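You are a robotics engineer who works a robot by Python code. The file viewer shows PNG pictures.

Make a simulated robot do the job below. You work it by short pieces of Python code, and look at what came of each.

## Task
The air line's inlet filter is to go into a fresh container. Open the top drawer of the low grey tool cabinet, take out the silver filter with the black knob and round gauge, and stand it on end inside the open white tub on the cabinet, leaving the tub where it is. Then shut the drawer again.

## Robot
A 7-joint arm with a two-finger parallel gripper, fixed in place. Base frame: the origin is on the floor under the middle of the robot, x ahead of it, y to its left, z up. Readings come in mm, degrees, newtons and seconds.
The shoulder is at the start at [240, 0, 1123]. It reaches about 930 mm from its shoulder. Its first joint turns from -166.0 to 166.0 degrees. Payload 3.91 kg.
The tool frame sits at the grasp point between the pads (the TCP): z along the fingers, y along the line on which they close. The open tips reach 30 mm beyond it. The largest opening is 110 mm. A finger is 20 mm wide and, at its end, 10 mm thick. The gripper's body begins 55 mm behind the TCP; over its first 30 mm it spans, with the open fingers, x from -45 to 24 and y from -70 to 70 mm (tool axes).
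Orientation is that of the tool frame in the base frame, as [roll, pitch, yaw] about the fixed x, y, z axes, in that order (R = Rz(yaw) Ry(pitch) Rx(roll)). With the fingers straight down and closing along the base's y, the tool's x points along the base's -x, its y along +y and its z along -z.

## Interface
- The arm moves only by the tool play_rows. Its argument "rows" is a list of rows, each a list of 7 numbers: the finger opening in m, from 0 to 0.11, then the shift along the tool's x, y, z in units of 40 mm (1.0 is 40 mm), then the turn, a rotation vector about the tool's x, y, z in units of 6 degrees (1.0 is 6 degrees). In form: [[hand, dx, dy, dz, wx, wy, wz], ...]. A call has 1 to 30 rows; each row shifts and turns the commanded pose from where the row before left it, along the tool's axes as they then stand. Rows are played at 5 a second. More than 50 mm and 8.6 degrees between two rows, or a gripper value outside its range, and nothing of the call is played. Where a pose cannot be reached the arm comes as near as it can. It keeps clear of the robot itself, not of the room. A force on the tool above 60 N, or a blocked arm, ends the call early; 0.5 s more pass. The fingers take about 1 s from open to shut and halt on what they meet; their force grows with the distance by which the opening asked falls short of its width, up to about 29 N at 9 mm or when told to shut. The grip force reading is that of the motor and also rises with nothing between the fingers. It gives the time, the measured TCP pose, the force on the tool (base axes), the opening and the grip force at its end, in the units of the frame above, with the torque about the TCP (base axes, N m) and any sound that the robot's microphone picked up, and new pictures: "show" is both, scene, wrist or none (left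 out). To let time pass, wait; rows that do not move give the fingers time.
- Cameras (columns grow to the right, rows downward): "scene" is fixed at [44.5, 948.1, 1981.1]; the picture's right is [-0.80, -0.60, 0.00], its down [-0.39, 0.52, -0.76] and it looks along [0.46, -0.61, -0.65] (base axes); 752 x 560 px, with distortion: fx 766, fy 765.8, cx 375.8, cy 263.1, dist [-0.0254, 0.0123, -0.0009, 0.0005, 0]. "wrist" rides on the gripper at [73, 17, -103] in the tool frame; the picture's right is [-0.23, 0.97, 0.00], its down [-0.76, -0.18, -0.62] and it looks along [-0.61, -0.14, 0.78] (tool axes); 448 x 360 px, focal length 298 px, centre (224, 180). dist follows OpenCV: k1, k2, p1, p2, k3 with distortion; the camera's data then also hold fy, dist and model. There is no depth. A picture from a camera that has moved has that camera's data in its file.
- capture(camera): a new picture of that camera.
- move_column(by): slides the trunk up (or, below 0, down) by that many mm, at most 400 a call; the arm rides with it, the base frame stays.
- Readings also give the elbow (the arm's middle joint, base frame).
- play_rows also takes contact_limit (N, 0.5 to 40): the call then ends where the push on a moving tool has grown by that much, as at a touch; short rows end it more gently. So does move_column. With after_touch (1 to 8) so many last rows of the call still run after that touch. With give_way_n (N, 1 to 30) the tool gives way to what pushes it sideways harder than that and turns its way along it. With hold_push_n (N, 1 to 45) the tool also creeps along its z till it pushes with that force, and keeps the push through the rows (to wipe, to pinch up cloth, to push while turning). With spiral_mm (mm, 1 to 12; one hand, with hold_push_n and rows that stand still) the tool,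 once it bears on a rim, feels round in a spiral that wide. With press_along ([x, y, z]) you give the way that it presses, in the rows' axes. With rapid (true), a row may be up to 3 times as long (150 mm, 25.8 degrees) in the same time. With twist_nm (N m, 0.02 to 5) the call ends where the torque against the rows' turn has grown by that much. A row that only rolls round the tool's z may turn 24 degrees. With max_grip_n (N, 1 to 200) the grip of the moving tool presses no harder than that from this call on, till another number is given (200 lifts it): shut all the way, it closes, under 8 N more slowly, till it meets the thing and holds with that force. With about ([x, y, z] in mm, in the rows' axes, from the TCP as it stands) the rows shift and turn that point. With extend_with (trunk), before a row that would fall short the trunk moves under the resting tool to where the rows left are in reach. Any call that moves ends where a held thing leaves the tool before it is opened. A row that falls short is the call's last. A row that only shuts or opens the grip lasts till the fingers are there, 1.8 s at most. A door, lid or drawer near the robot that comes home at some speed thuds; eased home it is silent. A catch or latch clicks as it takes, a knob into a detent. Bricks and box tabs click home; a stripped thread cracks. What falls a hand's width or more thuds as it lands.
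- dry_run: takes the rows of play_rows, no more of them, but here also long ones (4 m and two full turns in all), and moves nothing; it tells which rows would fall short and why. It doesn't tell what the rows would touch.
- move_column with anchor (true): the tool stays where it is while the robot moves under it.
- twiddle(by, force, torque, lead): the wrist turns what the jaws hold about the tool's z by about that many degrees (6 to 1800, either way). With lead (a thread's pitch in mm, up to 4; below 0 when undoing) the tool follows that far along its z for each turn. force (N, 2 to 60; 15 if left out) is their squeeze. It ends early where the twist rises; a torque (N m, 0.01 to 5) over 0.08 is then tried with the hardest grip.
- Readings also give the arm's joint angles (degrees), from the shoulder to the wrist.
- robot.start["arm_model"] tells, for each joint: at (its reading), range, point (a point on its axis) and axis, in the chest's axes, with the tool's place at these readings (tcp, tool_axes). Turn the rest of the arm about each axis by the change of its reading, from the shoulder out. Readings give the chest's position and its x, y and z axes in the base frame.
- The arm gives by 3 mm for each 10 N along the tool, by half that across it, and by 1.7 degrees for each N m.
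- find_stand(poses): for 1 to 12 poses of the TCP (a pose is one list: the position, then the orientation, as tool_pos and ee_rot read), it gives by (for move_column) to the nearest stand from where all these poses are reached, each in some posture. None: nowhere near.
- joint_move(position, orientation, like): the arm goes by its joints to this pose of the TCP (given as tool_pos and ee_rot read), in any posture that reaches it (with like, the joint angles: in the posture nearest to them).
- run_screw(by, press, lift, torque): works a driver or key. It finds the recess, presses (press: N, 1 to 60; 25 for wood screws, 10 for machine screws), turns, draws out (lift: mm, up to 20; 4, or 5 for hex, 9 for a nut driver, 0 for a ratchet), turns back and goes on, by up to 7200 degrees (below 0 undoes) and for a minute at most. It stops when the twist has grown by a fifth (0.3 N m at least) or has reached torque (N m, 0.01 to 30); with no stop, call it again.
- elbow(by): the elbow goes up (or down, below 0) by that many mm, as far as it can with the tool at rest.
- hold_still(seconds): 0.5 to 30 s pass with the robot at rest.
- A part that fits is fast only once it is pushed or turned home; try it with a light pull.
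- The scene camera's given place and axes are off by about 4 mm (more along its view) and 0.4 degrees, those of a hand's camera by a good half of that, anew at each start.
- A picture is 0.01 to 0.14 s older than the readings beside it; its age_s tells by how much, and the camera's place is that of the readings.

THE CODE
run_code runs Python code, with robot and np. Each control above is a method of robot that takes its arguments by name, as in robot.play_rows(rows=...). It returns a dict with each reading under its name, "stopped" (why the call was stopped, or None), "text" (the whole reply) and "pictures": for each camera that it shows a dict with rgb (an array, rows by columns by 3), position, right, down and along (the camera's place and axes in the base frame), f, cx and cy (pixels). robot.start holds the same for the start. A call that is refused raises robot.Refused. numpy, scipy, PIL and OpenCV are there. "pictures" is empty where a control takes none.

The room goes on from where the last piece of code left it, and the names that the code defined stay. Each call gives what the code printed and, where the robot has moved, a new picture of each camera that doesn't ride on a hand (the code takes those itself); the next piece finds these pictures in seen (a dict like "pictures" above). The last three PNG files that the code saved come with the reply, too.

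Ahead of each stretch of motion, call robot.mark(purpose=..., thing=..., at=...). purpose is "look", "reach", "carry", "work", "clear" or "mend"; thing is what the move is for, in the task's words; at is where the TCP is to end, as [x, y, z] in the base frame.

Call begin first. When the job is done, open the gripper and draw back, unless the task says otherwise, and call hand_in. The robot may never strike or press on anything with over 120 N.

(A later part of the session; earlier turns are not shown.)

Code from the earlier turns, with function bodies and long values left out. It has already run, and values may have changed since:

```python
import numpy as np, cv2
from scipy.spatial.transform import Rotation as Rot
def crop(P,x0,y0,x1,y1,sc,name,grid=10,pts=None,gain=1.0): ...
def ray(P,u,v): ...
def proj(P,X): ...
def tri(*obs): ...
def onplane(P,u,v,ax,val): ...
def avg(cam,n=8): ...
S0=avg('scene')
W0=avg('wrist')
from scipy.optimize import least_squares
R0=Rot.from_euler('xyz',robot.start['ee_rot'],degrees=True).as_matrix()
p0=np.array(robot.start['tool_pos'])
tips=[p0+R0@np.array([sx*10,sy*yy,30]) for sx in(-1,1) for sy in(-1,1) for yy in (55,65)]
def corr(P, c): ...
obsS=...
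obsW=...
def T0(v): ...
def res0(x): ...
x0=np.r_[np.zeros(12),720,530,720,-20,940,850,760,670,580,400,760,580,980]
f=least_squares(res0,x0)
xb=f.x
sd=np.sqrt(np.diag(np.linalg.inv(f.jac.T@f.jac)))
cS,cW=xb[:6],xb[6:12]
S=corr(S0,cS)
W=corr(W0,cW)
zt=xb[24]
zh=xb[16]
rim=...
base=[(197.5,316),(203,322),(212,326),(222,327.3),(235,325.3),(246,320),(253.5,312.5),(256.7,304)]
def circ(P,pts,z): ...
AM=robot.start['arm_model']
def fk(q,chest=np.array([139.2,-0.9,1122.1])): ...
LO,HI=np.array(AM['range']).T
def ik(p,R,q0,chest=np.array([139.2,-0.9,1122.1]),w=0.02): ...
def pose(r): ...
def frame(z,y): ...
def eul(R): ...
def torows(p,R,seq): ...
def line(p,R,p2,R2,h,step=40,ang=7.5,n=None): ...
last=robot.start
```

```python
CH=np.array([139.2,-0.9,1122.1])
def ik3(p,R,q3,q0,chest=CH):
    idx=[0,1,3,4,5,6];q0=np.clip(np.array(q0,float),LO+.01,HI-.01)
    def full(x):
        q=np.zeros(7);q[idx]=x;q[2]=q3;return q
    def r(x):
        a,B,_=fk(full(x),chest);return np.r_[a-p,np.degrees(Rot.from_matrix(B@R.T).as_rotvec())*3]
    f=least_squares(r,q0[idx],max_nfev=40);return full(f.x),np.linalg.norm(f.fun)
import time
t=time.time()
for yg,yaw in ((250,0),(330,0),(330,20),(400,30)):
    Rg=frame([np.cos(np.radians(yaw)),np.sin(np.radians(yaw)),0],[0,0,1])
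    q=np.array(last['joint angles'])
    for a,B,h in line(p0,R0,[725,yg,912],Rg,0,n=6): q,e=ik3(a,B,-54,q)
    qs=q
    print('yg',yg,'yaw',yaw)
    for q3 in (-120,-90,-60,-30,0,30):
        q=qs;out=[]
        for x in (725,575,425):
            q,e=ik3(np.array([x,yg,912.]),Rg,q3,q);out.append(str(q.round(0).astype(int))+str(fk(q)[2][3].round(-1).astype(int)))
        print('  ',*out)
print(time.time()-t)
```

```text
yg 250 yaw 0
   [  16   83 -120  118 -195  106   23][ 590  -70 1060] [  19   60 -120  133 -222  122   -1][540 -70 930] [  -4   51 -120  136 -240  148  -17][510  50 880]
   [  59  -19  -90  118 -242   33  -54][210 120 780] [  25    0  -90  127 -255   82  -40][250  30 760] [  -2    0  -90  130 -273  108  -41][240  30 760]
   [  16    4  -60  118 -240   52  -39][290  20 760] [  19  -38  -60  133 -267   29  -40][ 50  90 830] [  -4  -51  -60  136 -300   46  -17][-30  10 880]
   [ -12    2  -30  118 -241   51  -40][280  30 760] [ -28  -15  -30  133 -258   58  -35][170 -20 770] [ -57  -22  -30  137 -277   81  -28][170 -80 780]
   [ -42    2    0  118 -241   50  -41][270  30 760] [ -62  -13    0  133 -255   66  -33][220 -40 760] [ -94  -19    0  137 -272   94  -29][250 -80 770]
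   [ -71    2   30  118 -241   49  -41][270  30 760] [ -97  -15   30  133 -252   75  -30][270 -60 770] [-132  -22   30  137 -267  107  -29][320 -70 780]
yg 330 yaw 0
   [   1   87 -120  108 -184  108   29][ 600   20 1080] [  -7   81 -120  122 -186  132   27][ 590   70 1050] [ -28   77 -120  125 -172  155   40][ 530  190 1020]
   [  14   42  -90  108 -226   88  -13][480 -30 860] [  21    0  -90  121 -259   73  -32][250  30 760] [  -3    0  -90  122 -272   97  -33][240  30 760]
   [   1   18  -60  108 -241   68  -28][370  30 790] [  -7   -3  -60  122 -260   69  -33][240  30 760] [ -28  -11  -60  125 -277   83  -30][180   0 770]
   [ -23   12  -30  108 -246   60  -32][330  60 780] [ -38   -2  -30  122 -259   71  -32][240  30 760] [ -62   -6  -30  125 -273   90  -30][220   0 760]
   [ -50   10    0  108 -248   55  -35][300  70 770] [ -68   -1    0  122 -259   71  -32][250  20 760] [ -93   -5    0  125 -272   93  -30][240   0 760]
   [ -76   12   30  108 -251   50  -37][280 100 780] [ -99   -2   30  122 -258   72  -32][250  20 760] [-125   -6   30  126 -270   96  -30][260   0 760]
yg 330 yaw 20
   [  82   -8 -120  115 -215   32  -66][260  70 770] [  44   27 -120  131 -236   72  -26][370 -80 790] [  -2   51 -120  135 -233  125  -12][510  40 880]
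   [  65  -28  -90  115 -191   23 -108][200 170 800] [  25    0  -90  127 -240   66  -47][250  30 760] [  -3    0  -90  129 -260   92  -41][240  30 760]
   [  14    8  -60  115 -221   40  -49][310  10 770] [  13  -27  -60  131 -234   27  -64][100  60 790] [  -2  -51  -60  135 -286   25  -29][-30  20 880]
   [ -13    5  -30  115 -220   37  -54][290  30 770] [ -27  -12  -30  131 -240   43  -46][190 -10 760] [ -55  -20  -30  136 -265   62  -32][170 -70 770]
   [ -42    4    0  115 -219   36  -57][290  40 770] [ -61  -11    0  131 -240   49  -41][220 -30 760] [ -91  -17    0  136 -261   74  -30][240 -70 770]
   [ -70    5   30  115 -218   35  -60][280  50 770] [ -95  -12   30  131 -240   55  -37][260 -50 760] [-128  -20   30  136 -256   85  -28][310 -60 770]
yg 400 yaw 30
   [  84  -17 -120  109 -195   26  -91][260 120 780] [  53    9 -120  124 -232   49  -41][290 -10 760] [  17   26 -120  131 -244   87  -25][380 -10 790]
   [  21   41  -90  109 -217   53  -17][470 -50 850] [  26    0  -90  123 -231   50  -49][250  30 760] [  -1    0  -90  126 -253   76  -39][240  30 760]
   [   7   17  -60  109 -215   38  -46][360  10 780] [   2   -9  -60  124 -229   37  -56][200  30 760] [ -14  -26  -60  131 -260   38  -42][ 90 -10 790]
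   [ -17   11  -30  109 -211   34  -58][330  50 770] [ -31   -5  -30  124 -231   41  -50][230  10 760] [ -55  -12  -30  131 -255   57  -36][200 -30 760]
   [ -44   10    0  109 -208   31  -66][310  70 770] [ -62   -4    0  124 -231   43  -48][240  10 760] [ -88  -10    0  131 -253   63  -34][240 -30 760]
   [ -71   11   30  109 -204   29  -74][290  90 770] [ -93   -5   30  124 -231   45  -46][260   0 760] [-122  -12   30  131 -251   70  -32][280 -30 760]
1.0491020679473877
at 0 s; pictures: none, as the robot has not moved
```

```python
print('column',onplane(S,625,520,1,0),onplane(S,705,350,1,0),'tall cab corner',onplane(S,455,403,2,0),onplane(S,397,374,2,0))
Rg=frame([1,0,0],[0,0,-1]);yg=280
qa=np.array(last['joint angles'])
for xp in (640,):
  for q3 in (-54,-30,-10):
    qb,e=ik3(np.array([xp,yg,912.]),Rg,q3,[-20,12,-30,108,-66,-60,-32]);print(qb.round(1),e)
    for s in np.linspace(0,1,11):
        a,B,pts=fk(qa+(qb-qa)*s);print('   ',round(s,1),a.round(0),B[:,2].round(2),'elbow',pts[3].round(0),'wrist',pts[5].round(0))
```

```text
column [133.9   0.  586.5] [ 119.7    0.  1097.5] tall cab corner [ 787.4 -465.2    0. ] [1010.3 -451.3    0. ]
[  1.7  -6.  -54.  123.7 -72.3 -55.7 -37.4] 1.6624267078668533e-13
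    0.0 [ 487.  265. 1298.] [-0. -0. -1.] elbow [ 532.  -49. 1329.] wrist [ 487.  265. 1503.]
    0.1 [ 497.  320. 1261.] [-0.23  0.32 -0.92] elbow [ 570.  -51. 1259.] wrist [ 544.  255. 1450.]
    0.2 [ 502.  370. 1244.] [-0.41  0.59 -0.69] elbow [ 593.  -48. 1181.] wrist [ 587.  250. 1386.]
    0.3 [ 511.  410. 1243.] [-0.51  0.78 -0.36] elbow [ 598.  -41. 1101.] wrist [ 615.  249. 1317.]
    0.4 [ 532.  433. 1247.] [-0.46  0.89  0.01] elbow [ 586.  -30. 1022.] wrist [ 628.  252. 1244.]
    0.5 [ 567.  440. 1244.] [-0.29  0.89  0.35] elbow [556. -18. 948.] wrist [ 625.  257. 1172.]
    0.6 [ 609.  430. 1223.] [0.   0.81 0.58] elbow [510.  -5. 883.] wrist [ 608.  263. 1104.]
    0.7 [ 650.  406. 1177.] [0.35 0.66 0.66] elbow [451.   7. 829.] wrist [ 579.  270. 1042.]
    0.8 [ 677.  371. 1105.] [0.68 0.47 0.57] elbow [381.  17. 790.] wrist [538. 275. 988.]
    0.9 [ 677.  328. 1012.] [0.91 0.24 0.33] elbow [304.  24. 767.] wrist [490. 279. 945.]
    1.0 [640. 280. 912.] [ 1.  0. -0.] elbow [223.  28. 762.] wrist [435. 280. 912.]
[-24.   -4.  -30.  123.7 -71.3 -58.5 -36.3] 2.933433119769959e-10
    0.0 [ 487.  265. 1298.] [-0. -0. -1.] elbow [ 532.  -49. 1329.] wrist [ 487.  265. 1503.]
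    0.1 [ 476.  330. 1277.] [-0.24  0.34 -0.91] elbow [ 571.  -37. 1261.] wrist [ 525.  260. 1463.]
    0.2 [ 460.  384. 1282.] [-0.46  0.61 -0.65] elbow [ 595.  -18. 1186.] wrist [ 556.  260. 1414.]
    0.3 [ 457.  422. 1303.] [-0.59  0.76 -0.27] elbow [ 601.    5. 1109.] wrist [ 578.  266. 1358.]
    0.4 [ 474.  441. 1327.] [-0.57  0.81  0.15] elbow [ 588.   28. 1031.] wrist [ 591.  275. 1296.]
    0.5 [ 515.  444. 1334.] [-0.38  0.77  0.51] elbow [558.  48. 958.] wrist [ 592.  285. 1230.]
    0.6 [ 571.  434. 1311.] [-0.05  0.68  0.73] elbow [512.  62. 893.] wrist [ 582.  295. 1161.]
    0.7 [ 627.  415. 1250.] [0.33 0.56 0.76] elbow [453.  68. 838.] wrist [ 560.  301. 1093.]
    0.8 [ 666.  384. 1154.] [0.68 0.4  0.62] elbow [384.  62. 797.] wrist [ 527.  302. 1027.]
    0.9 [ 673.  340. 1034.] [0.92 0.22 0.33] elbow [311.  45. 771.] wrist [485. 295. 966.]
    1.0 [640. 280. 912.] [ 1.  0. -0.] elbow [237.  18. 761.] wrist [435. 280. 912.]
[-44.8  -3.5 -10.  123.7 -70.8 -59.8 -35.7] 2.738880528323866e-13
    0.0 [ 487.  265. 1298.] [-0. -0. -1.] elbow [ 532.  -49. 1329.] wrist [ 487.  265. 1503.]
    0.1 [ 458.  336. 1289.] [-0.25  0.36 -0.9 ] elbow [ 572.  -25. 1262.] wrist [ 510.  262. 1473.]
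    0.2 [ 427.  389. 1311.] [-0.51  0.61 -0.6 ] elbow [ 595.    6. 1189.] wrist [ 532.  264. 1435.]
    0.3 [ 415.  420. 1349.] [-0.67  0.72 -0.18] elbow [ 598.   41. 1112.] wrist [ 551.  272. 1387.]
    0.4 [ 433.  431. 1385.] [-0.64  0.72  0.27] elbow [ 582.   75. 1036.] wrist [ 564.  284. 1330.]
    0.5 [ 482.  431. 1396.] [-0.42  0.65  0.63] elbow [548. 101. 963.] wrist [ 568.  298. 1266.]
    0.6 [ 549.  425. 1365.] [-0.06  0.56  0.83] elbow [498. 116. 898.] wrist [ 562.  311. 1195.]
    0.7 [ 615.  414. 1288.] [0.35 0.46 0.82] elbow [437. 115. 842.] wrist [ 544.  319. 1121.]
    0.8 [ 659.  391. 1173.] [0.7  0.36 0.62] elbow [370.  97. 800.] wrist [ 515.  318. 1047.]
    0.9 [ 668.  349. 1040.] [0.93 0.21 0.31] elbow [304.  63. 772.] wrist [477. 306. 976.]
    1.0 [640. 280. 912.] [ 1.  0. -0.] elbow [244.  13. 761.] wrist [435. 280. 912.]
at 0 s; pictures: none, as the robot has not moved
```

```python
qb,e=ik3(np.array([645,yg,912.]),Rg,-48,[-20,12,-30,108,-66,-60,-32])
robot.mark(purpose='reach',thing='top drawer pull',at=[724,yg,912])
last=robot.joint_move(position=[645,yg,912],orientation=eul(Rg),like=qb.round(1).tolist())
print(last['text'])
W1r=avg('wrist');W1=corr(W1r,cW);r1=last
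pts=[[x,y,z] for x,z in((730,923),(730,900),(763,923),(730,829),(730,806),(763,829)) for y in range(200,600,20)]
crop(W1,0,0,448,360,3,'a.png',grid=20,pts=proj(W1,pts))
```

```text
Traceback (most recent call last):
  File "code9", line 4, in <module>
    last=robot.joint_move(position=[645,yg,912],orientation=eul(Rg),like=qb.round(1).tolist())
Refused: it found no way there; nothing moved
at 0 s; pictures: scene
```

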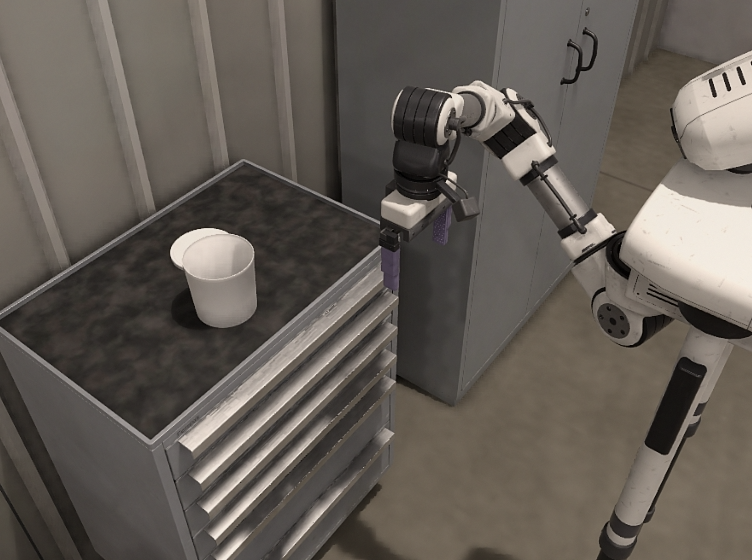

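```python
def ikE(p,R,E,q0,chest=CH,w=0.01):
    q0=np.clip(np.array(q0,float),LO+.01,HI-.01)
    def r(q):
        a,B,pts=fk(q,chest);return np.r_[a-p,np.degrees(Rot.from_matrix(B@R.T).as_rotvec())*3,w*(pts[3]-E)]
    f=least_squares(r,q0,bounds=(LO,HI),max_nfev=300);return f.x,np.linalg.norm(f.fun[:6])
def bulge(qa,qb,chest=CH):
    A=np.array([fk(qa+(qb-qa)*s,chest)[0] for s in np.linspace(0,1,21)])
    d=A[-1]-A[0];t=np.clip((A-A[0])@d/(d@d),0,1)
    return round(np.linalg.norm(A-A[0]-np.outer(t,d),axis=1).max()),round(np.linalg.norm(A-A[0]-np.outer(np.linspace(0,1,21),d),axis=1).max()),A.max(0).round(0)
for y in (280,350):
  for E in ([260,30,760],[320,0,770],[380,-20,790],[450,-40,830],[520,-50,900]):
    qb,e=ikE(np.array([650,y,912.]),Rg,np.array(E),[20,25,-90,120,-60,-70,-25]);print(y,qb.round(0),round(e,2),fk(qb)[2][3].round(0),bulge(qa,qb))
d=robot.dry_run(rows=torows(p0,R0,line(p0,R0,[650,280,912],Rg,.05)));print(d)
```

```text
280 [  92.    3. -147.  123.  -69.  -61.  -35.] 0.0 [259.   9. 761.] (80, 246, array([ 690.,  282., 1298.]))
280 [  45.   12. -106.  123.  -65.  -70.  -31.] 0.0 [308. -22. 768.] (142, 151, array([ 701.,  395., 1298.]))
280 [  36.   23. -103.  123.  -60.  -81.  -26.] 0.01 [368. -51. 788.] (171, 171, array([ 702.,  425., 1298.]))
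280 [  29.   38. -105.  123.  -53.  -93.  -17.] 0.01 [443. -73. 832.] (195, 198, array([ 700.,  452., 1298.]))
280 [  21.   55. -110.  123.  -41. -106.   -5.] 0.0 [519. -74. 905.] (220, 228, array([ 695.,  481., 1298.]))
350 [-56.   6.  -4. 113. -74. -64. -33.] 0.01 [279.  63. 768.] (233, 374, array([ 677.,  458., 1437.]))
350 [ -2.  13. -65. 113. -68. -74. -29.] 0.01 [334.  34. 775.] (216, 239, array([ 697.,  483., 1298.]))
350 [  8.  23. -81. 113. -62. -84. -24.] 0.01 [389.  13. 793.] (212, 221, array([ 701.,  485., 1298.]))
350 [ 10.  36. -91. 113. -53. -95. -17.] 0.01 [454.  -3. 831.] (221, 228, array([ 701.,  496., 1298.]))
350 [   8.   52. -100.  113.  -41. -106.   -7.] 0.01 [520.  -3. 894.] (237, 246, array([ 697.,  517., 1298.]))
{'stopped': None, 'text': 'every row is in reach', 'every row is in reach': '', 'pictures': {}}
at 0 s; pictures: scene
```

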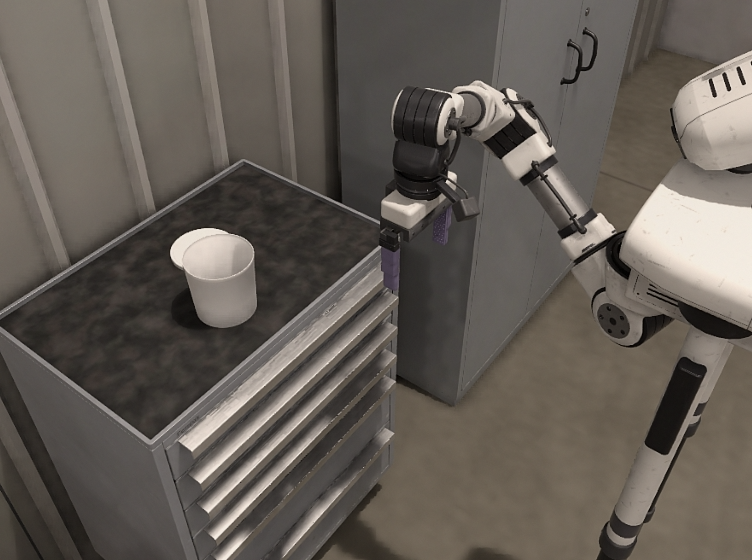

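```python
yg=290
qb,e=ikE(np.array([650,yg,912.]),Rg,np.array([310,0,768]),[45,12,-106,123,-65,-70,-31]);print(qb.round(0),bulge(qa,qb))
q=qb
for x in (725,675,625,575,525,475,425,375):
    q,e=ik(np.array([x,yg,912.]),Rg,q);print(x,q.round(0),round(e,1),fk(q)[2][3].round(0))
robot.mark(purpose='reach',thing='top drawer pull',at=[724,yg,912])
last=robot.joint_move(position=[650,yg,912],orientation=eul(Rg),like=qb.round(1).tolist())
print(last['text'])
W1r=avg('wrist');W1=corr(W1r,cW);r1=last
pts=[[x,y,z] for x,z in((730,923),(730,900),(763,923),(730,829),(730,806),(763,829)) for y in range(200,560,20)]
crop(W1,0,0,448,360,3,'a.png',grid=20,pts=proj(W1,pts))
```

```text
[  40.   10. -100.  121.  -67.  -69.  -31.] (150, 154, array([ 701.,  408., 1298.]))
725 [ 23.  23. -82. 113. -56. -72. -26.] 0.0 [388. -25. 793.]
675 [ 30.  19. -93. 119. -61. -75. -27.] 0.0 [359. -29. 782.]
625 [  35.   21. -105.  124.  -64.  -82.  -27.] 0.0 [355. -41. 782.]
575 [  37.   22. -115.  127.  -68.  -90.  -26.] 0.0 [355. -48. 783.]
525 [  36.   22. -122.  130.  -72.  -97.  -27.] 0.0 [353. -46. 782.]
475 [  33.   21. -128.  131.  -78. -103.  -28.] 0.0 [346. -38. 779.]
425 [  30.   19. -132.  132.  -85. -109.  -30.] 0.0 [333. -25. 774.]
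375 [  26.   15. -136.  131.  -92. -113.  -32.] 0.0 [312. -10. 768.]
time: 5.5
tool_pos: [649.6, 289.1, 912.2]
ee_rot: [-90.2, 0.0, -90.0]
contact_force: [-0.3, -0.5, 0.2]
wrist_torque: [0.03, -0.02, 0.0]
width: 109.8
grip_force: 0.1
joint angles: [16.0, 62.6, -111.8, 121.7, -33.4, -111.6, 2.5]
elbow: [551.4, -55.1, 944.0]
trunk travel left (down, up): [-638.0, 45.0]
chest position: [139.5, 1.4, 1123.7]
chest axes: [[1.0, 0.0, 0.0002], [0.0, 1.0, 0.0], [-0.0002, 0.0, 1.0]]
at 6 s; pictures: scene, a.png
```

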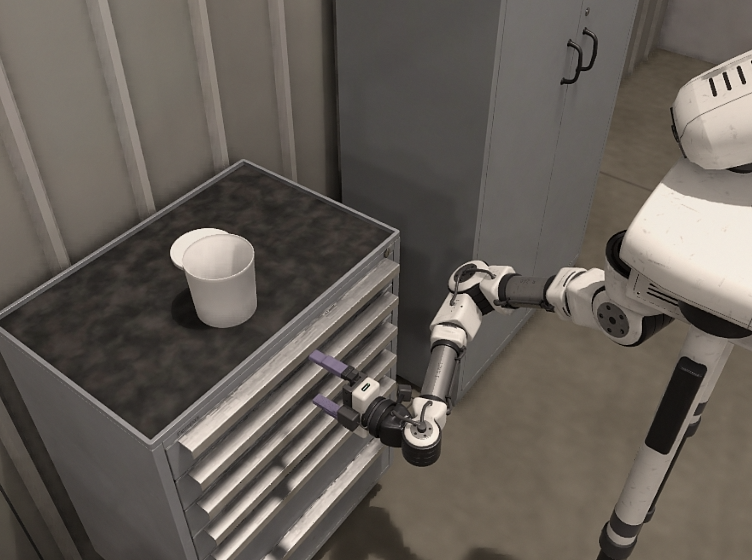

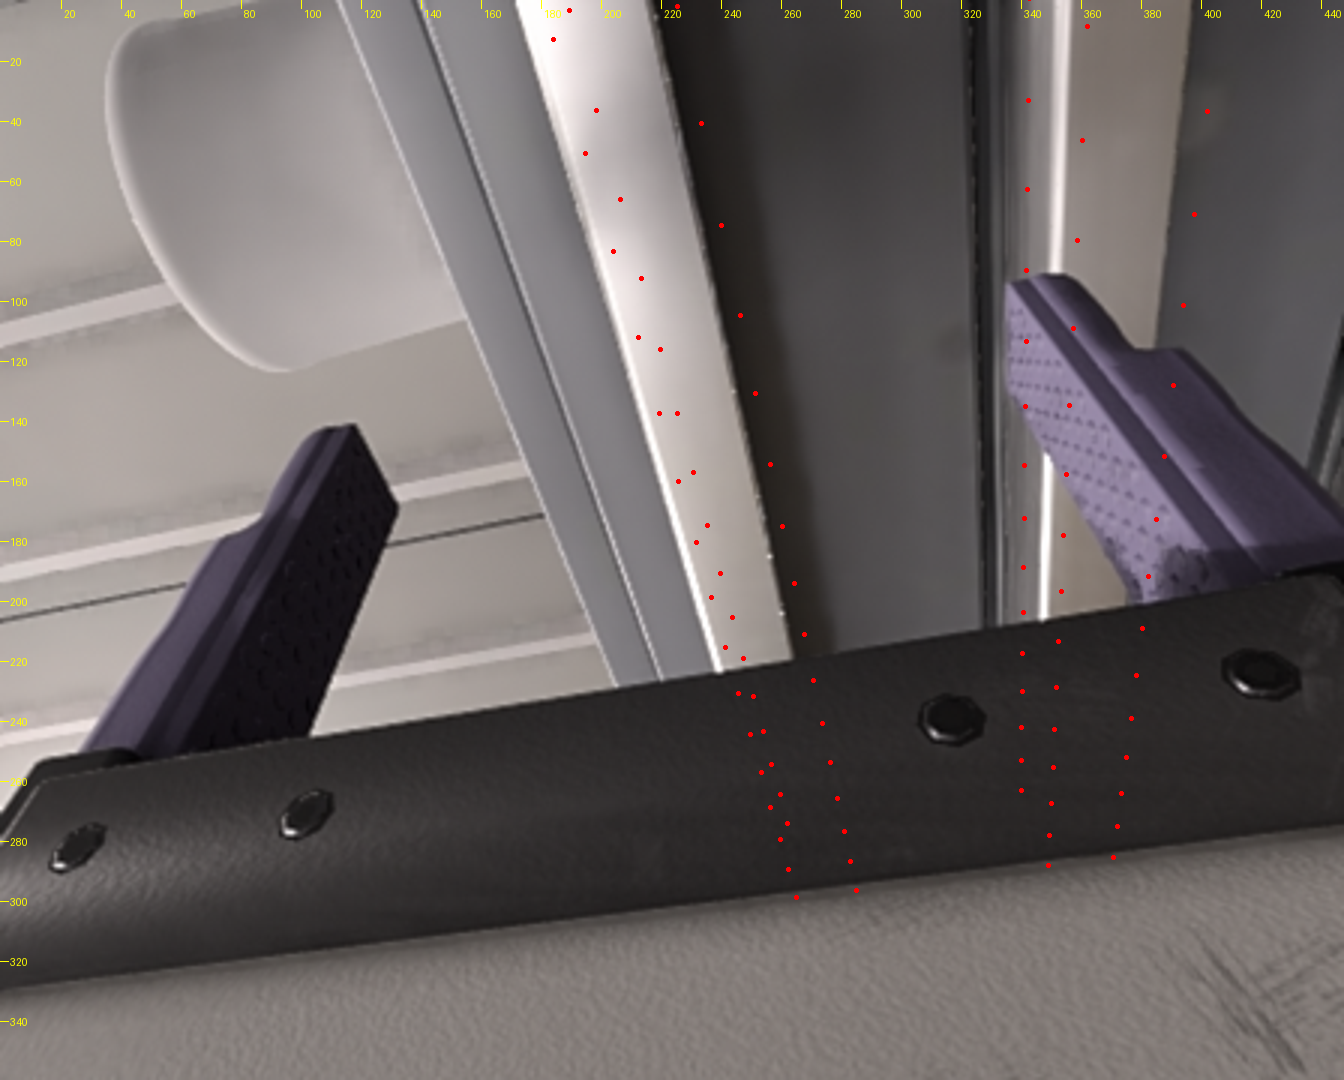

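```python
S1r=avg('scene')
g=W1r['rgb'].mean(2)
for v in (10,60,110,160,200):
    row=g[v-1:v+2].mean(0);gr=np.gradient(row)
    idx=[i for i in range(100,410) if abs(gr[i])>9 and abs(gr[i])>=abs(gr[i-1]) and abs(gr[i])>abs(gr[i+1])]
    print(v,[(round(i+0.5*(abs(gr[i-1])-abs(gr[i+1]))/(abs(gr[i-1])-2*abs(gr[i])+abs(gr[i+1])),1).item(),int(gr[i])) for i in idx])
p1,R1=pose(r1)
tips=[p1+R1@np.array([sx*10,sy*yy,30]) for sx in(-1,1) for sy in(-1,1) for yy in (55,)]
crop(S1r,295,335,415,435,9,'b.png',pts=proj(S,tips))
print(onplane(S,399.5,231,2,965))
```

```text
10 [(115.8, 17), (117.8, -17), (139.9, -22), (142.2, 45), (174.3, 62), (217.0, -39), (219.6, -26), (323.8, -12), (328.8, 14), (338.5, 9), (343.0, 11), (350.9, 32), (356.2, -46), (395.8, -23)]
60 [(136.2, 10), (137.9, -19), (157.9, -21), (160.2, 40), (189.3, 33), (228.1, -30), (230.0, -26), (321.7, -11), (324.3, -11), (329.9, 15), (339.0, 9), (342.0, 9), (350.2, 31), (354.3, -40), (390.3, -25)]
110 [(156.0, 18), (158.0, -24), (176.0, -16), (178.0, 37), (179.9, -16), (205.1, 50), (208.1, -10), (239.8, -46), (323.1, -12), (325.2, -15), (330.7, 21), (334.1, 16), (336.9, 14), (348.0, -29), (356.4, 19), (360.5, -11), (373.1, 38), (384.9, -26)]
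160 [(101.3, 10), (106.8, -13), (128.2, 50), (176.1, 17), (178.2, -18), (195.9, 36), (198.0, -22), (219.3, 60), (222.3, -26), (250.9, -38), (325.6, -17), (331.1, 41), (347.1, 62), (350.3, -43), (365.1, -10), (385.1, -24), (396.1, 26), (400.8, -12)]
200 [(120.3, 62), (192.3, 17), (194.4, -18), (208.4, -9), (209.9, 39), (212.0, -28), (231.0, 66), (233.9, -35), (259.6, -40), (326.6, -19), (331.8, 40), (334.1, -21), (346.1, 63), (348.9, -57), (374.4, -14), (380.3, 14), (383.5, -9), (385.2, -11)]
[765.5 -89.7 965. ]
at 6 s; pictures: b.png
```

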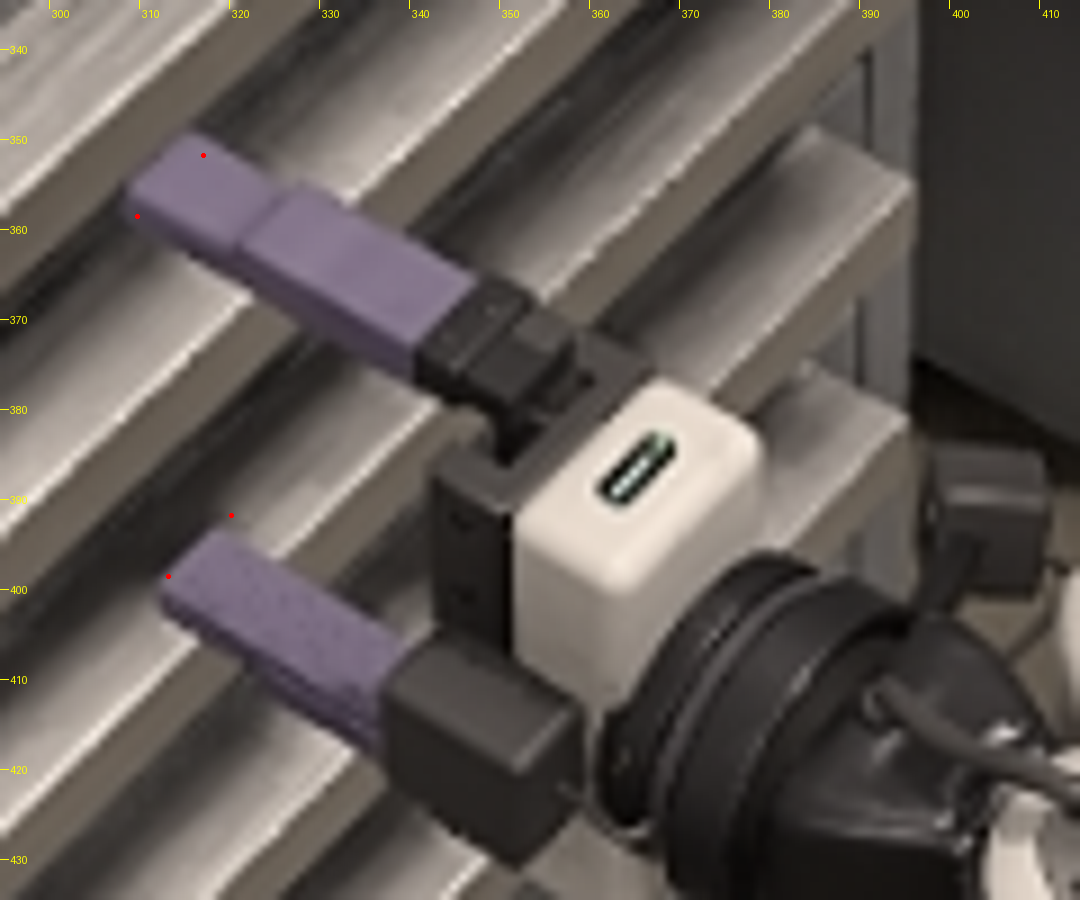

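```python
def linedist(P,A,B,uv):
    o,d=ray(P,*uv);n=np.cross(A-o,B-o);n/=np.linalg.norm(n);return (n@d)*P['f']
def res1(x):
    r=list(res0(x[:25]));cs,cw=x[:6],x[6:12];L=x[12:14];Rr=x[14:16];z=x[16:22];C=x[22:25];lip=x[25]
    Wc=corr(W1r,cw);Sc=corr(S0,cs)
    for zz,uvs in((z[0],[(174.3,10),(189.3,60),(205.1,110),(219.3,160),(231,200)]),(z[0]-lip,[(218,10),(229,60),(239.8,110),(250.9,160),(259.6,200)]),(z[1],[(352,10),(351,60),(348,160),(347,200)]),(z[1]-lip,[(395.8,10),(390.3,60),(384.9,110)])):
        for uv in uvs:r.append(linedist(Wc,np.r_[L,zz],np.r_[Rr,zz],uv)/1.0)
    for uv in [(115.8,10),(156,110),(192.3,200)]: r.append(linedist(Wc,C,C+np.r_[Rr-L,0],uv)/1.5)
    r+=list((proj(Sc,p1+R1@np.array([9,54.5,29.5]))[0]-(319.2,393))/1.0)+list((proj(Sc,p1+R1@np.array([-9,54.5,29.5]))[0]-(312.7,398.5))/1.0)
    return np.array(r)
f=least_squares(res1,np.r_[xb[:25],23]);xb=f.x
print(xb.round(2));print(np.sqrt(np.diag(np.linalg.inv(f.jac.T@f.jac))).round(2));print(f.fun.round(1))
cS,cW=xb[:6],xb[6:12];S=corr(S0,cS);W=corr(W0,cW);W1=corr(W1r,cW)
p,R=pose(last)
seq=line(p,R,[722,yg,916],Rg,.05,n=2);seq+=line(seq[-1][0],Rg,[372,yg,916],Rg,.05,n=7)
print(robot.dry_run(rows=torows(p,R,seq))['text'])
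```

```text
[ -0.49  -0.09  -0.18  -0.31   6.27   6.54  -0.01   0.05   0.06  -1.48  -0.21  -1.59 726.55 540.41 728.92 -38.26 927.18 834.54 741.17 648.52 556.41
 352.02 760.72 588.54 969.59  22.65]
[0.1  0.11 0.13 2.53 2.43 3.02 0.09 0.1  0.12 0.51 0.49 0.86 1.23 1.15 1.4  1.48 0.46 0.67 1.39 1.62 2.12 2.78 1.38 1.33 0.78 0.38]
[-0.   0.6  0.2 -0.2  0.1 -0.3 -0.1 -0.  -0.2 -0.5 -0.3  0.1 -0.2  0.  -0.1 -0.   0.3  0.   0.   0.1  0.1  0.2  0.3 -0.1  0.2 -0.1 -0.   0.3 -0.7
  0.2 -0.5 -0.7 -0.1 -0.1  0.3 -0.1  0.2  0.5  0.  -0.4  0.2 -0.3  0.2  0.8 -0.5  0.4 -0.   0.  -0.2  0.7  0.   0.5 -0.5 -1.1 -1.2 -0.2 -0.4 -0.1
  1.6  1.1 -0.   0.2  0.2 -0.7 -0.1 -0.7 -0.2 -0.1  0.7  0.  -0.2 -0.   0.  -0.1  0.1  0.  -0.2  0.  -0.2 -0.1  0.1 -0.  -0.1  0.1 -0.1 -0.3  0.2
 -0.   0.4  0.6]
every row is in reach
at 6 s; pictures: scene
```

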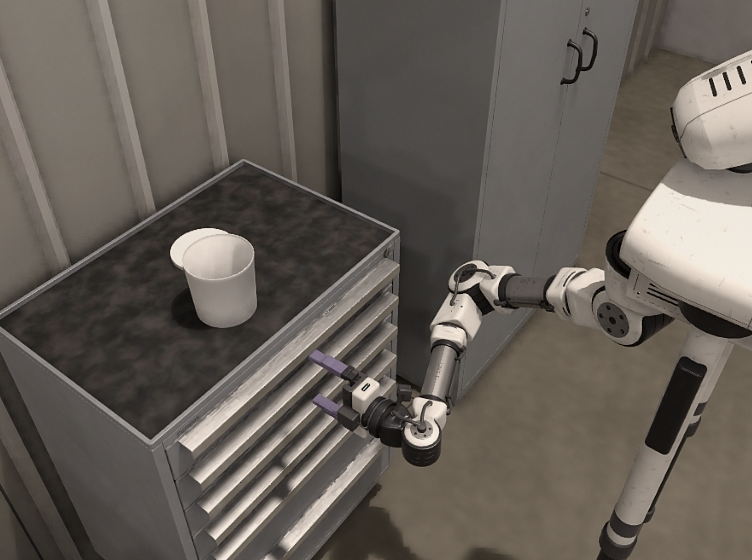

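```python
robot.mark(purpose='reach',thing='top drawer pull',at=[724,yg,916])
last=robot.elbow(by=-165);print(last['text'])
p,R=pose(last)
seq=line(p,R,[722,yg,916],Rg,.05,n=2);seq+=line(seq[-1][0],Rg,[372,yg,916],Rg,.05,n=7)
print(robot.dry_run(rows=torows(p,R,seq))['text'])
q=np.array(last['joint angles'])
for a,B,h in seq:
    q,e=ik(a,B,q);print(a,q.round(0),round(e,1),fk(q)[2][3].round(0))
```

```text
time: 7.3
tool_pos: [650.1, 289.3, 912.6]
ee_rot: [-90.3, 0.0, -90.0]
contact_force: [0.7, -0.4, 0.5]
wrist_torque: [0.01, -0.02, -0.03]
width: 109.8
grip_force: 0.0
joint angles: [33.6, 19.8, -99.7, 121.8, -61.9, -78.5, -27.2]
elbow: [356.2, -36.5, 781.1]
trunk travel left (down, up): [-638.0, 45.0]
chest position: [138.6, -0.4, 1122.5]
chest axes: [[1.0, 0.0, 0.0001], [0.0, 1.0, -0.0001], [-0.0001, 0.0001, 1.0]]
every row is in reach
[686.05 289.65 914.3 ] [ 28.  23. -91. 118. -58. -77. -26.] 0.0 [380. -35. 791.]
[722. 290. 916.] [ 24.  27. -85. 114. -54. -75. -24.] 0.0 [405. -34. 802.]
[672. 290. 916.] [ 29.  24. -94. 120. -58. -79. -26.] 0.0 [381. -39. 791.]
[622. 290. 916.] [  33.   23. -105.  124.  -62.  -85.  -26.] 0.0 [371. -45. 788.]
[572. 290. 916.] [  34.   24. -113.  128.  -67.  -92.  -26.] 0.0 [367. -48. 787.]
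[522. 290. 916.] [  33.   24. -120.  131.  -72.  -99.  -27.] 0.0 [363. -44. 785.]
[472. 290. 916.] [  30.   22. -126.  132.  -78. -105.  -28.] 0.0 [354. -34. 781.]
[422. 290. 916.] [  27.   19. -130.  132.  -85. -110.  -30.] 0.0 [338. -20. 775.]
[372. 290. 916.] [  23.   15. -134.  131.  -92. -114.  -33.] 0.0 [315.  -5. 768.]
at 7 s; pictures: scene
```

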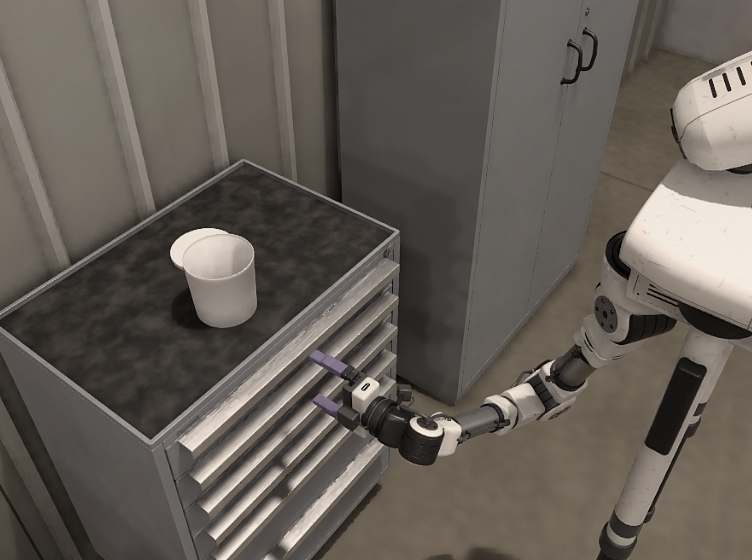

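```python
def play(seq,base=None,**kw):
    global last,cmd
    p,R=base if base is not None else cmd
    last=robot.play_rows(rows=torows(p,R,seq),**kw)
    cmd=(seq[-1][0],seq[-1][1]) if not last['stopped'] else pose(last)
    print(last['text']);return last
cmd=pose(last)
robot.mark(purpose='reach',thing='top drawer pull',at=[722,yg,916])
P=lambda *a:np.array(a,float)
seq=[(P(665,yg,914),Rg,.05),(P(688,yg,915.5),Rg,.05),(P(708,yg,916),Rg,.05),(P(719,yg,916),Rg,.05),(P(722,yg,916),Rg,.05),(P(722,yg,916),Rg,0)]
play(seq)
W2r=avg('wrist',3);crop(W2r,0,0,448,360,2,'a.png',grid=20)
```

```text
time: 10.2
tool_pos: [722.2, 290.0, 915.7]
ee_rot: [-89.5, -0.1, -90.0]
contact_force: [0.9, 1.4, 0.5]
wrist_torque: [0.04, 0.0, -0.01]
width: 23.8
grip_force: 28.6
joint angles: [23.6, 24.8, -84.2, 113.8, -55.6, -73.2, -25.1]
elbow: [396.3, -30.1, 797.3]
joints allow a turn about the tool's z of: [200.0, -230.0]
trunk travel left (down, up): [-638.0, 45.0]
chest position: [138.7, -0.4, 1122.5]
chest axes: [[1.0, 0.0, 0.0], [0.0, 1.0, 0.0], [0.0, 0.0, 1.0]]
at 10 s; pictures: scene, a.png
```

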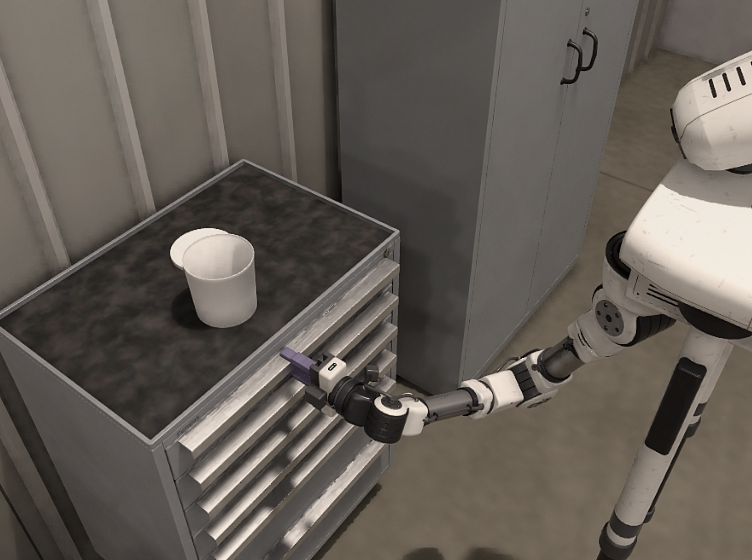

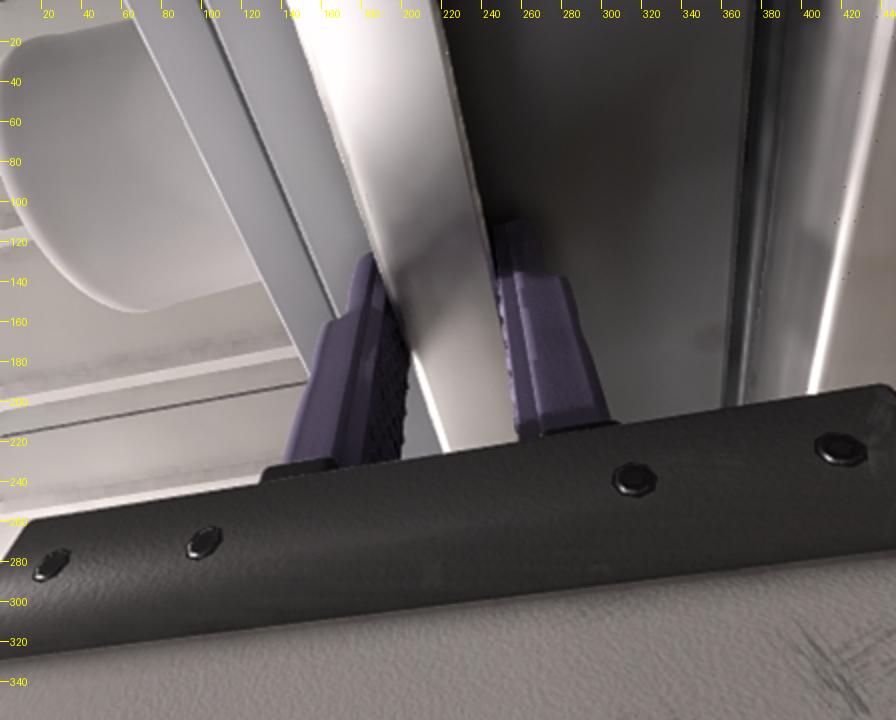

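```python
def ease(n,ramp=3):
    v=np.minimum(1,np.minimum(np.arange(1,n+1),np.arange(n,0,-1))/(ramp+1));return np.cumsum(v)/v.sum()
def eline(p,R,p2,R2,h,n,ramp=3):
    rv=Rot.from_matrix(R.T@R2).as_rotvec()
    return [(p+(p2-p)*s,R@Rot.from_rotvec(rv*s).as_matrix(),h) for s in ease(n,ramp)]
robot.mark(purpose='work',thing='top drawer',at=[472,yg,916])
play(eline(cmd[0],Rg,P(472,yg,916),Rg,0,18,4))
S2r=avg('scene');S2=corr(S2r,cS)
crop(S2,150,240,510,560,4,'a.png',grid=20)
W3r=avg('wrist',3);crop(W3r,0,0,448,360,2,'b.png',grid=20)
```

```text
time: 14.2
tool_pos: [473.9, 289.7, 916.3]
ee_rot: [-89.3, 0.1, -89.9]
contact_force: [6.7, 0.5, 7.4]
wrist_torque: [0.05, -0.09, 0.06]
width: 23.8
grip_force: 28.9
joint angles: [35.1, 20.1, -129.2, 131.8, -79.7, -102.2, -28.5]
elbow: [342.9, -37.7, 774.3]
joints allow a turn about the tool's z of: [200.0, -140.0]
trunk travel left (down, up): [-638.0, 45.0]
chest position: [138.8, -0.6, 1122.5]
chest axes: [[1.0, 0.0, -0.0001], [0.0, 1.0, 0.0002], [0.0001, -0.0002, 1.0]]
at 14 s; pictures: scene, a.png, b.png
```

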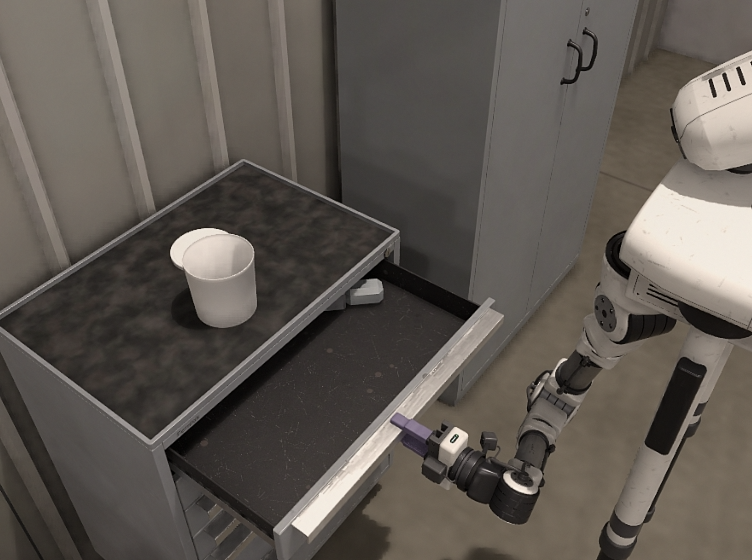

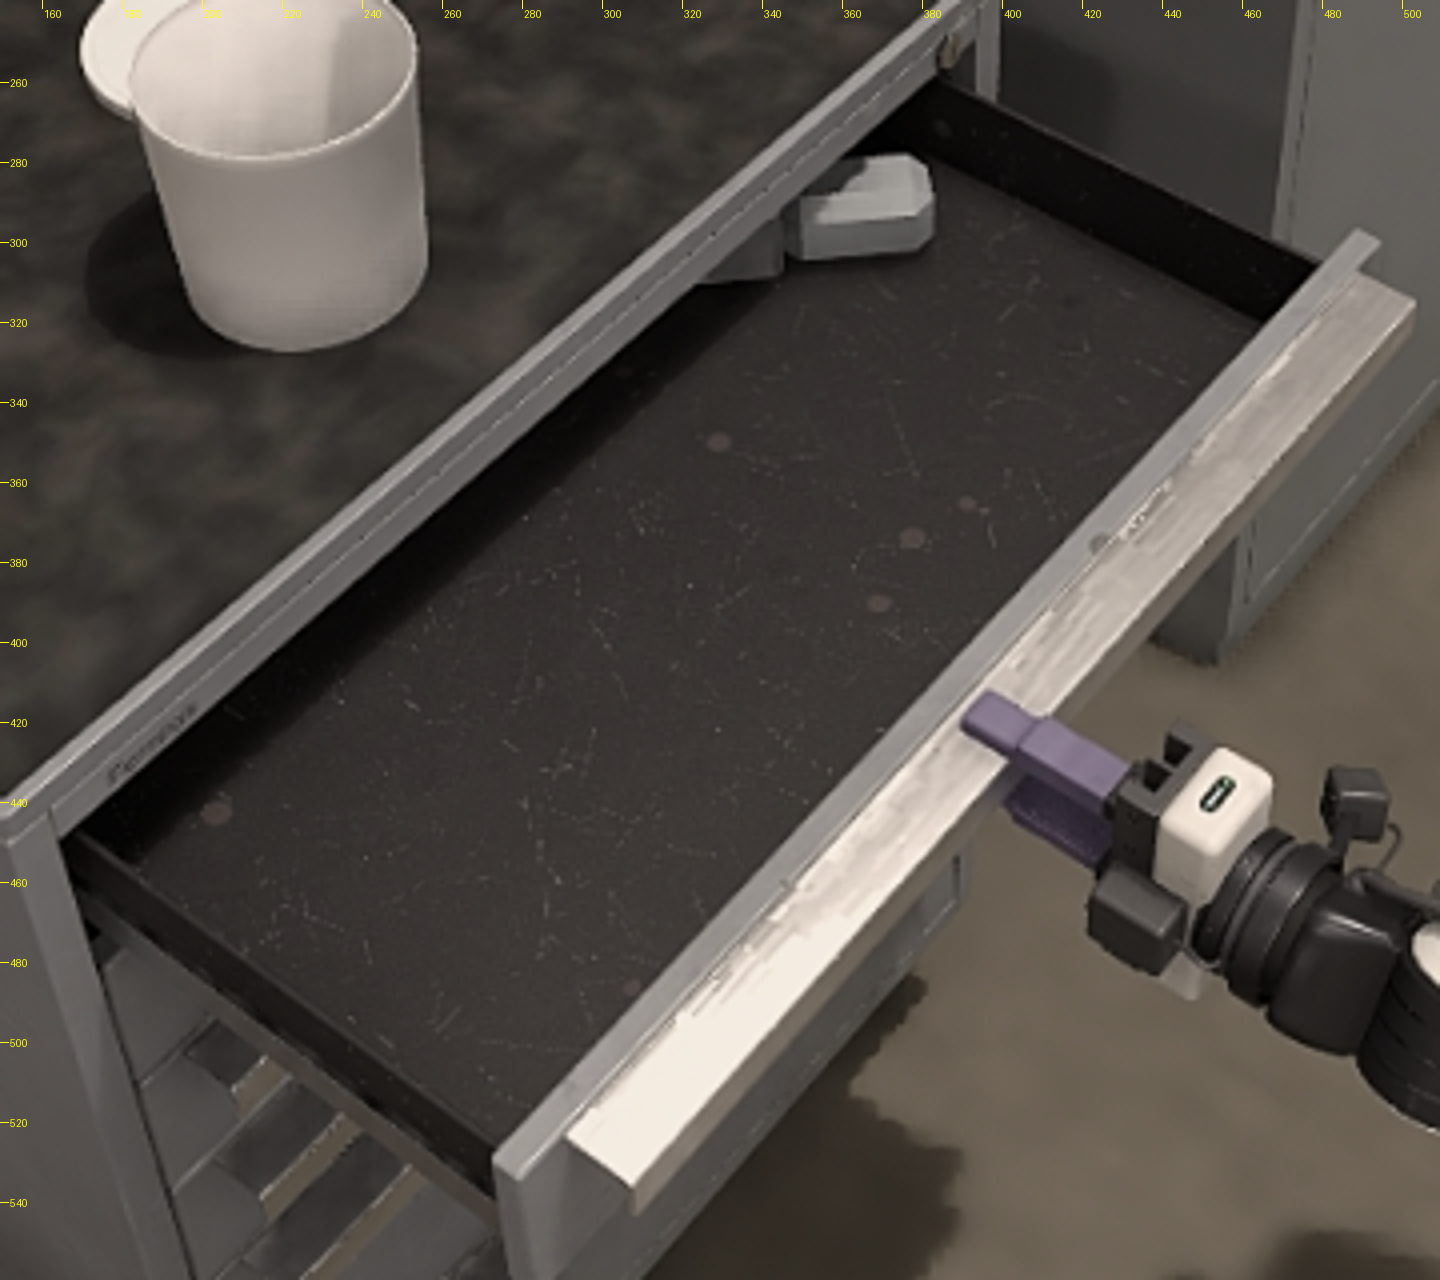

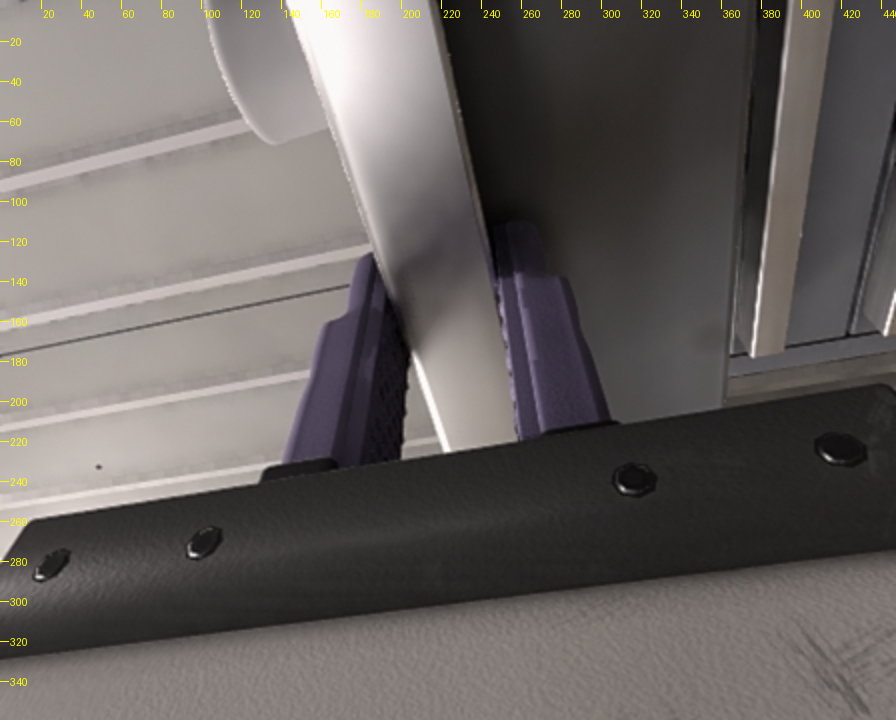

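```python
crop(S2,300,250,420,330,10,'a.png',gain=1.5)
print('floor edge',onplane(S2,384,281,1,-45),onplane(S2,464,321,1,-45),'side top',onplane(S2,385,260,1,-48),onplane(S2,478,306,1,-48))
print('near side top',onplane(S2,273,525,0,524),'far side top',onplane(S2,478,306,0,524))
for uv in((381,298),(350,304),(344,308),(323,310)):print(uv,onplane(S2,*uv,2,855))
p,R=cmd
seq=line(p,R,[302,yg,916],Rg,0,n=17)
print(robot.dry_run(rows=torows(p,R,seq))['text'])
q=np.array(last['joint angles'])
for a,B,h in seq:
    q,e=ik(a,B,q);print(a,q.round(0),round(e,1),fk(q)[2][3].round(0))
```

```text
floor edge [770.9 -45.  852.4] [566.8 -45.  853.8] side top [771.1 -48.  910.5] [541.  -48.  909.5]
near side top [524. 563. 943.] far side top [524.  -13.9 945.8]
(381, 298) [742.5   3.9 855. ]
(350, 304) [783.4  57.7 855. ]
(344, 308) [785.9  74.7 855. ]
(323, 310) [816.9 105.7 855. ]
would fall short: row 17 (row 17: joint 3, 6 at its end (1 is at the shoulder); short by 11.0 mm and 0.0 degrees; the last pose is in reach with the trunk moved by -150.0 mm; with extend_with the robot looks for a place from which the rows are in reach)
[462. 290. 916.] [  35.   19. -130.  132.  -81. -103.  -29.] 0.0 [335. -34. 775.]
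[452. 290. 916.] [  34.   19. -131.  132.  -82. -105.  -30.] 0.0 [333. -32. 774.]
[442. 290. 916.] [  33.   18. -132.  132.  -83. -106.  -30.] 0.0 [330. -29. 773.]
[432. 290. 916.] [  33.   18. -133.  132.  -85. -107.  -30.] 0.0 [327. -26. 772.]
[422. 290. 916.] [  32.   17. -134.  132.  -86. -108.  -31.] 0.0 [324. -24. 771.]
[412. 290. 916.] [  31.   17. -135.  132.  -87. -109.  -31.] 0.0 [321. -21. 770.]
[402. 290. 916.] [  30.   16. -136.  132.  -89. -110.  -31.] 0.0 [317. -18. 769.]
[392. 290. 916.] [  30.   15. -136.  131.  -90. -111.  -32.] 0.0 [313. -15. 768.]
[382. 290. 916.] [  29.   15. -137.  131.  -91. -111.  -32.] 0.0 [309. -12. 767.]
[372. 290. 916.] [  28.   14. -138.  131.  -93. -112.  -33.] 0.0 [305.  -9. 767.]
[362. 290. 916.] [  28.   13. -139.  130.  -94. -113.  -33.] 0.0 [300.  -6. 766.]
[352. 290. 916.] [  27.   12. -139.  130.  -96. -114.  -33.] 0.0 [295.  -3. 765.]
[342. 290. 916.] [  26.   12. -140.  130.  -97. -114.  -34.] 0.0 [290.  -1. 764.]
[332. 290. 916.] [  26.   11. -141.  129.  -98. -115.  -34.] 0.0 [284.   2. 763.]
[322. 290. 916.] [  29.    9. -145.  128. -100. -115.  -34.] 0.0 [275.   3. 762.]
[312. 290. 916.] [  30.    8. -147.  128. -101. -115.  -35.] 1.6 [267.   5. 762.]
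[302. 290. 916.] [  29.    7. -147.  127. -102. -115.  -35.] 5.1 [262.   8. 761.]
at 14 s; pictures: scene, a.png
```

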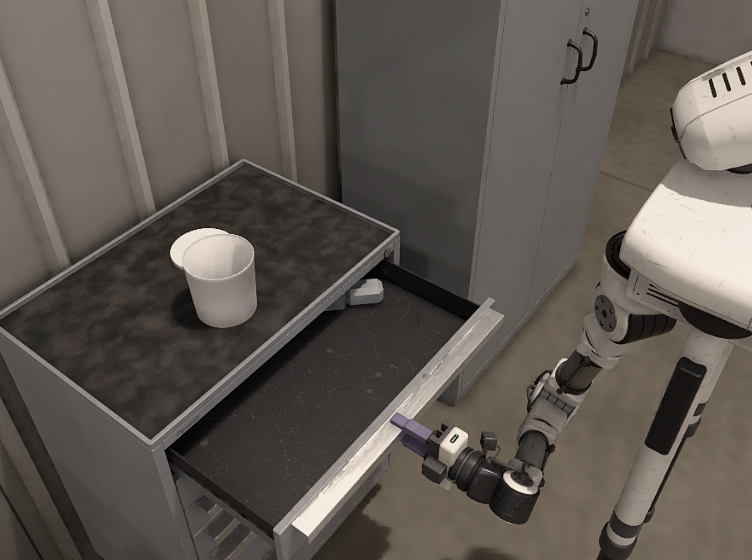

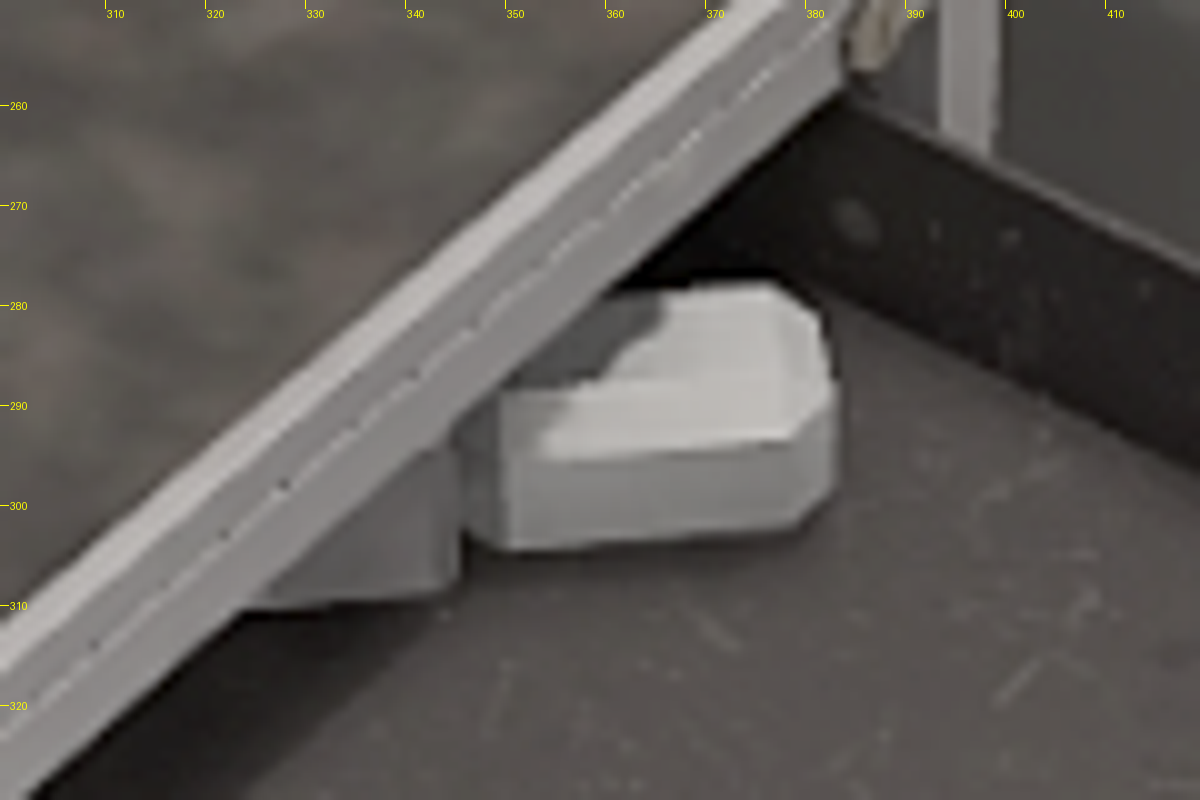

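```python
robot.mark(purpose='work',thing='top drawer',at=[342,yg,916])
play(line(cmd[0],Rg,[342,yg,916.7],Rg,0,n=13),contact_limit=12)
S3r=avg('scene');S3=corr(S3r,cS)
crop(S3,310,270,450,370,10,'a.png',gain=1.5)
crop(S3,440,260,660,560,4,'b.png',grid=20)
```

```text
time: 19.7
tool_pos: [347.4, 290.5, 915.9]
ee_rot: [-89.4, 0.0, -90.1]
contact_force: [15.1, 1.2, 4.0]
wrist_torque: [0.08, -0.05, -0.05]
width: 23.8
grip_force: 29.1
joint angles: [26.2, 12.2, -139.6, 129.5, -96.7, -114.3, -33.4]
elbow: [293.9, -1.9, 763.6]
joints allow a turn about the tool's z of: [200.0, -130.0]
trunk travel left (down, up): [-638.0, 45.0]
chest position: [141.0, -0.1, 1122.1]
chest axes: [[1.0, 0.0, -0.001], [0.0, 1.0, 0.0], [0.001, 0.0, 1.0]]
at 20 s; pictures: scene, a.png, b.png
```

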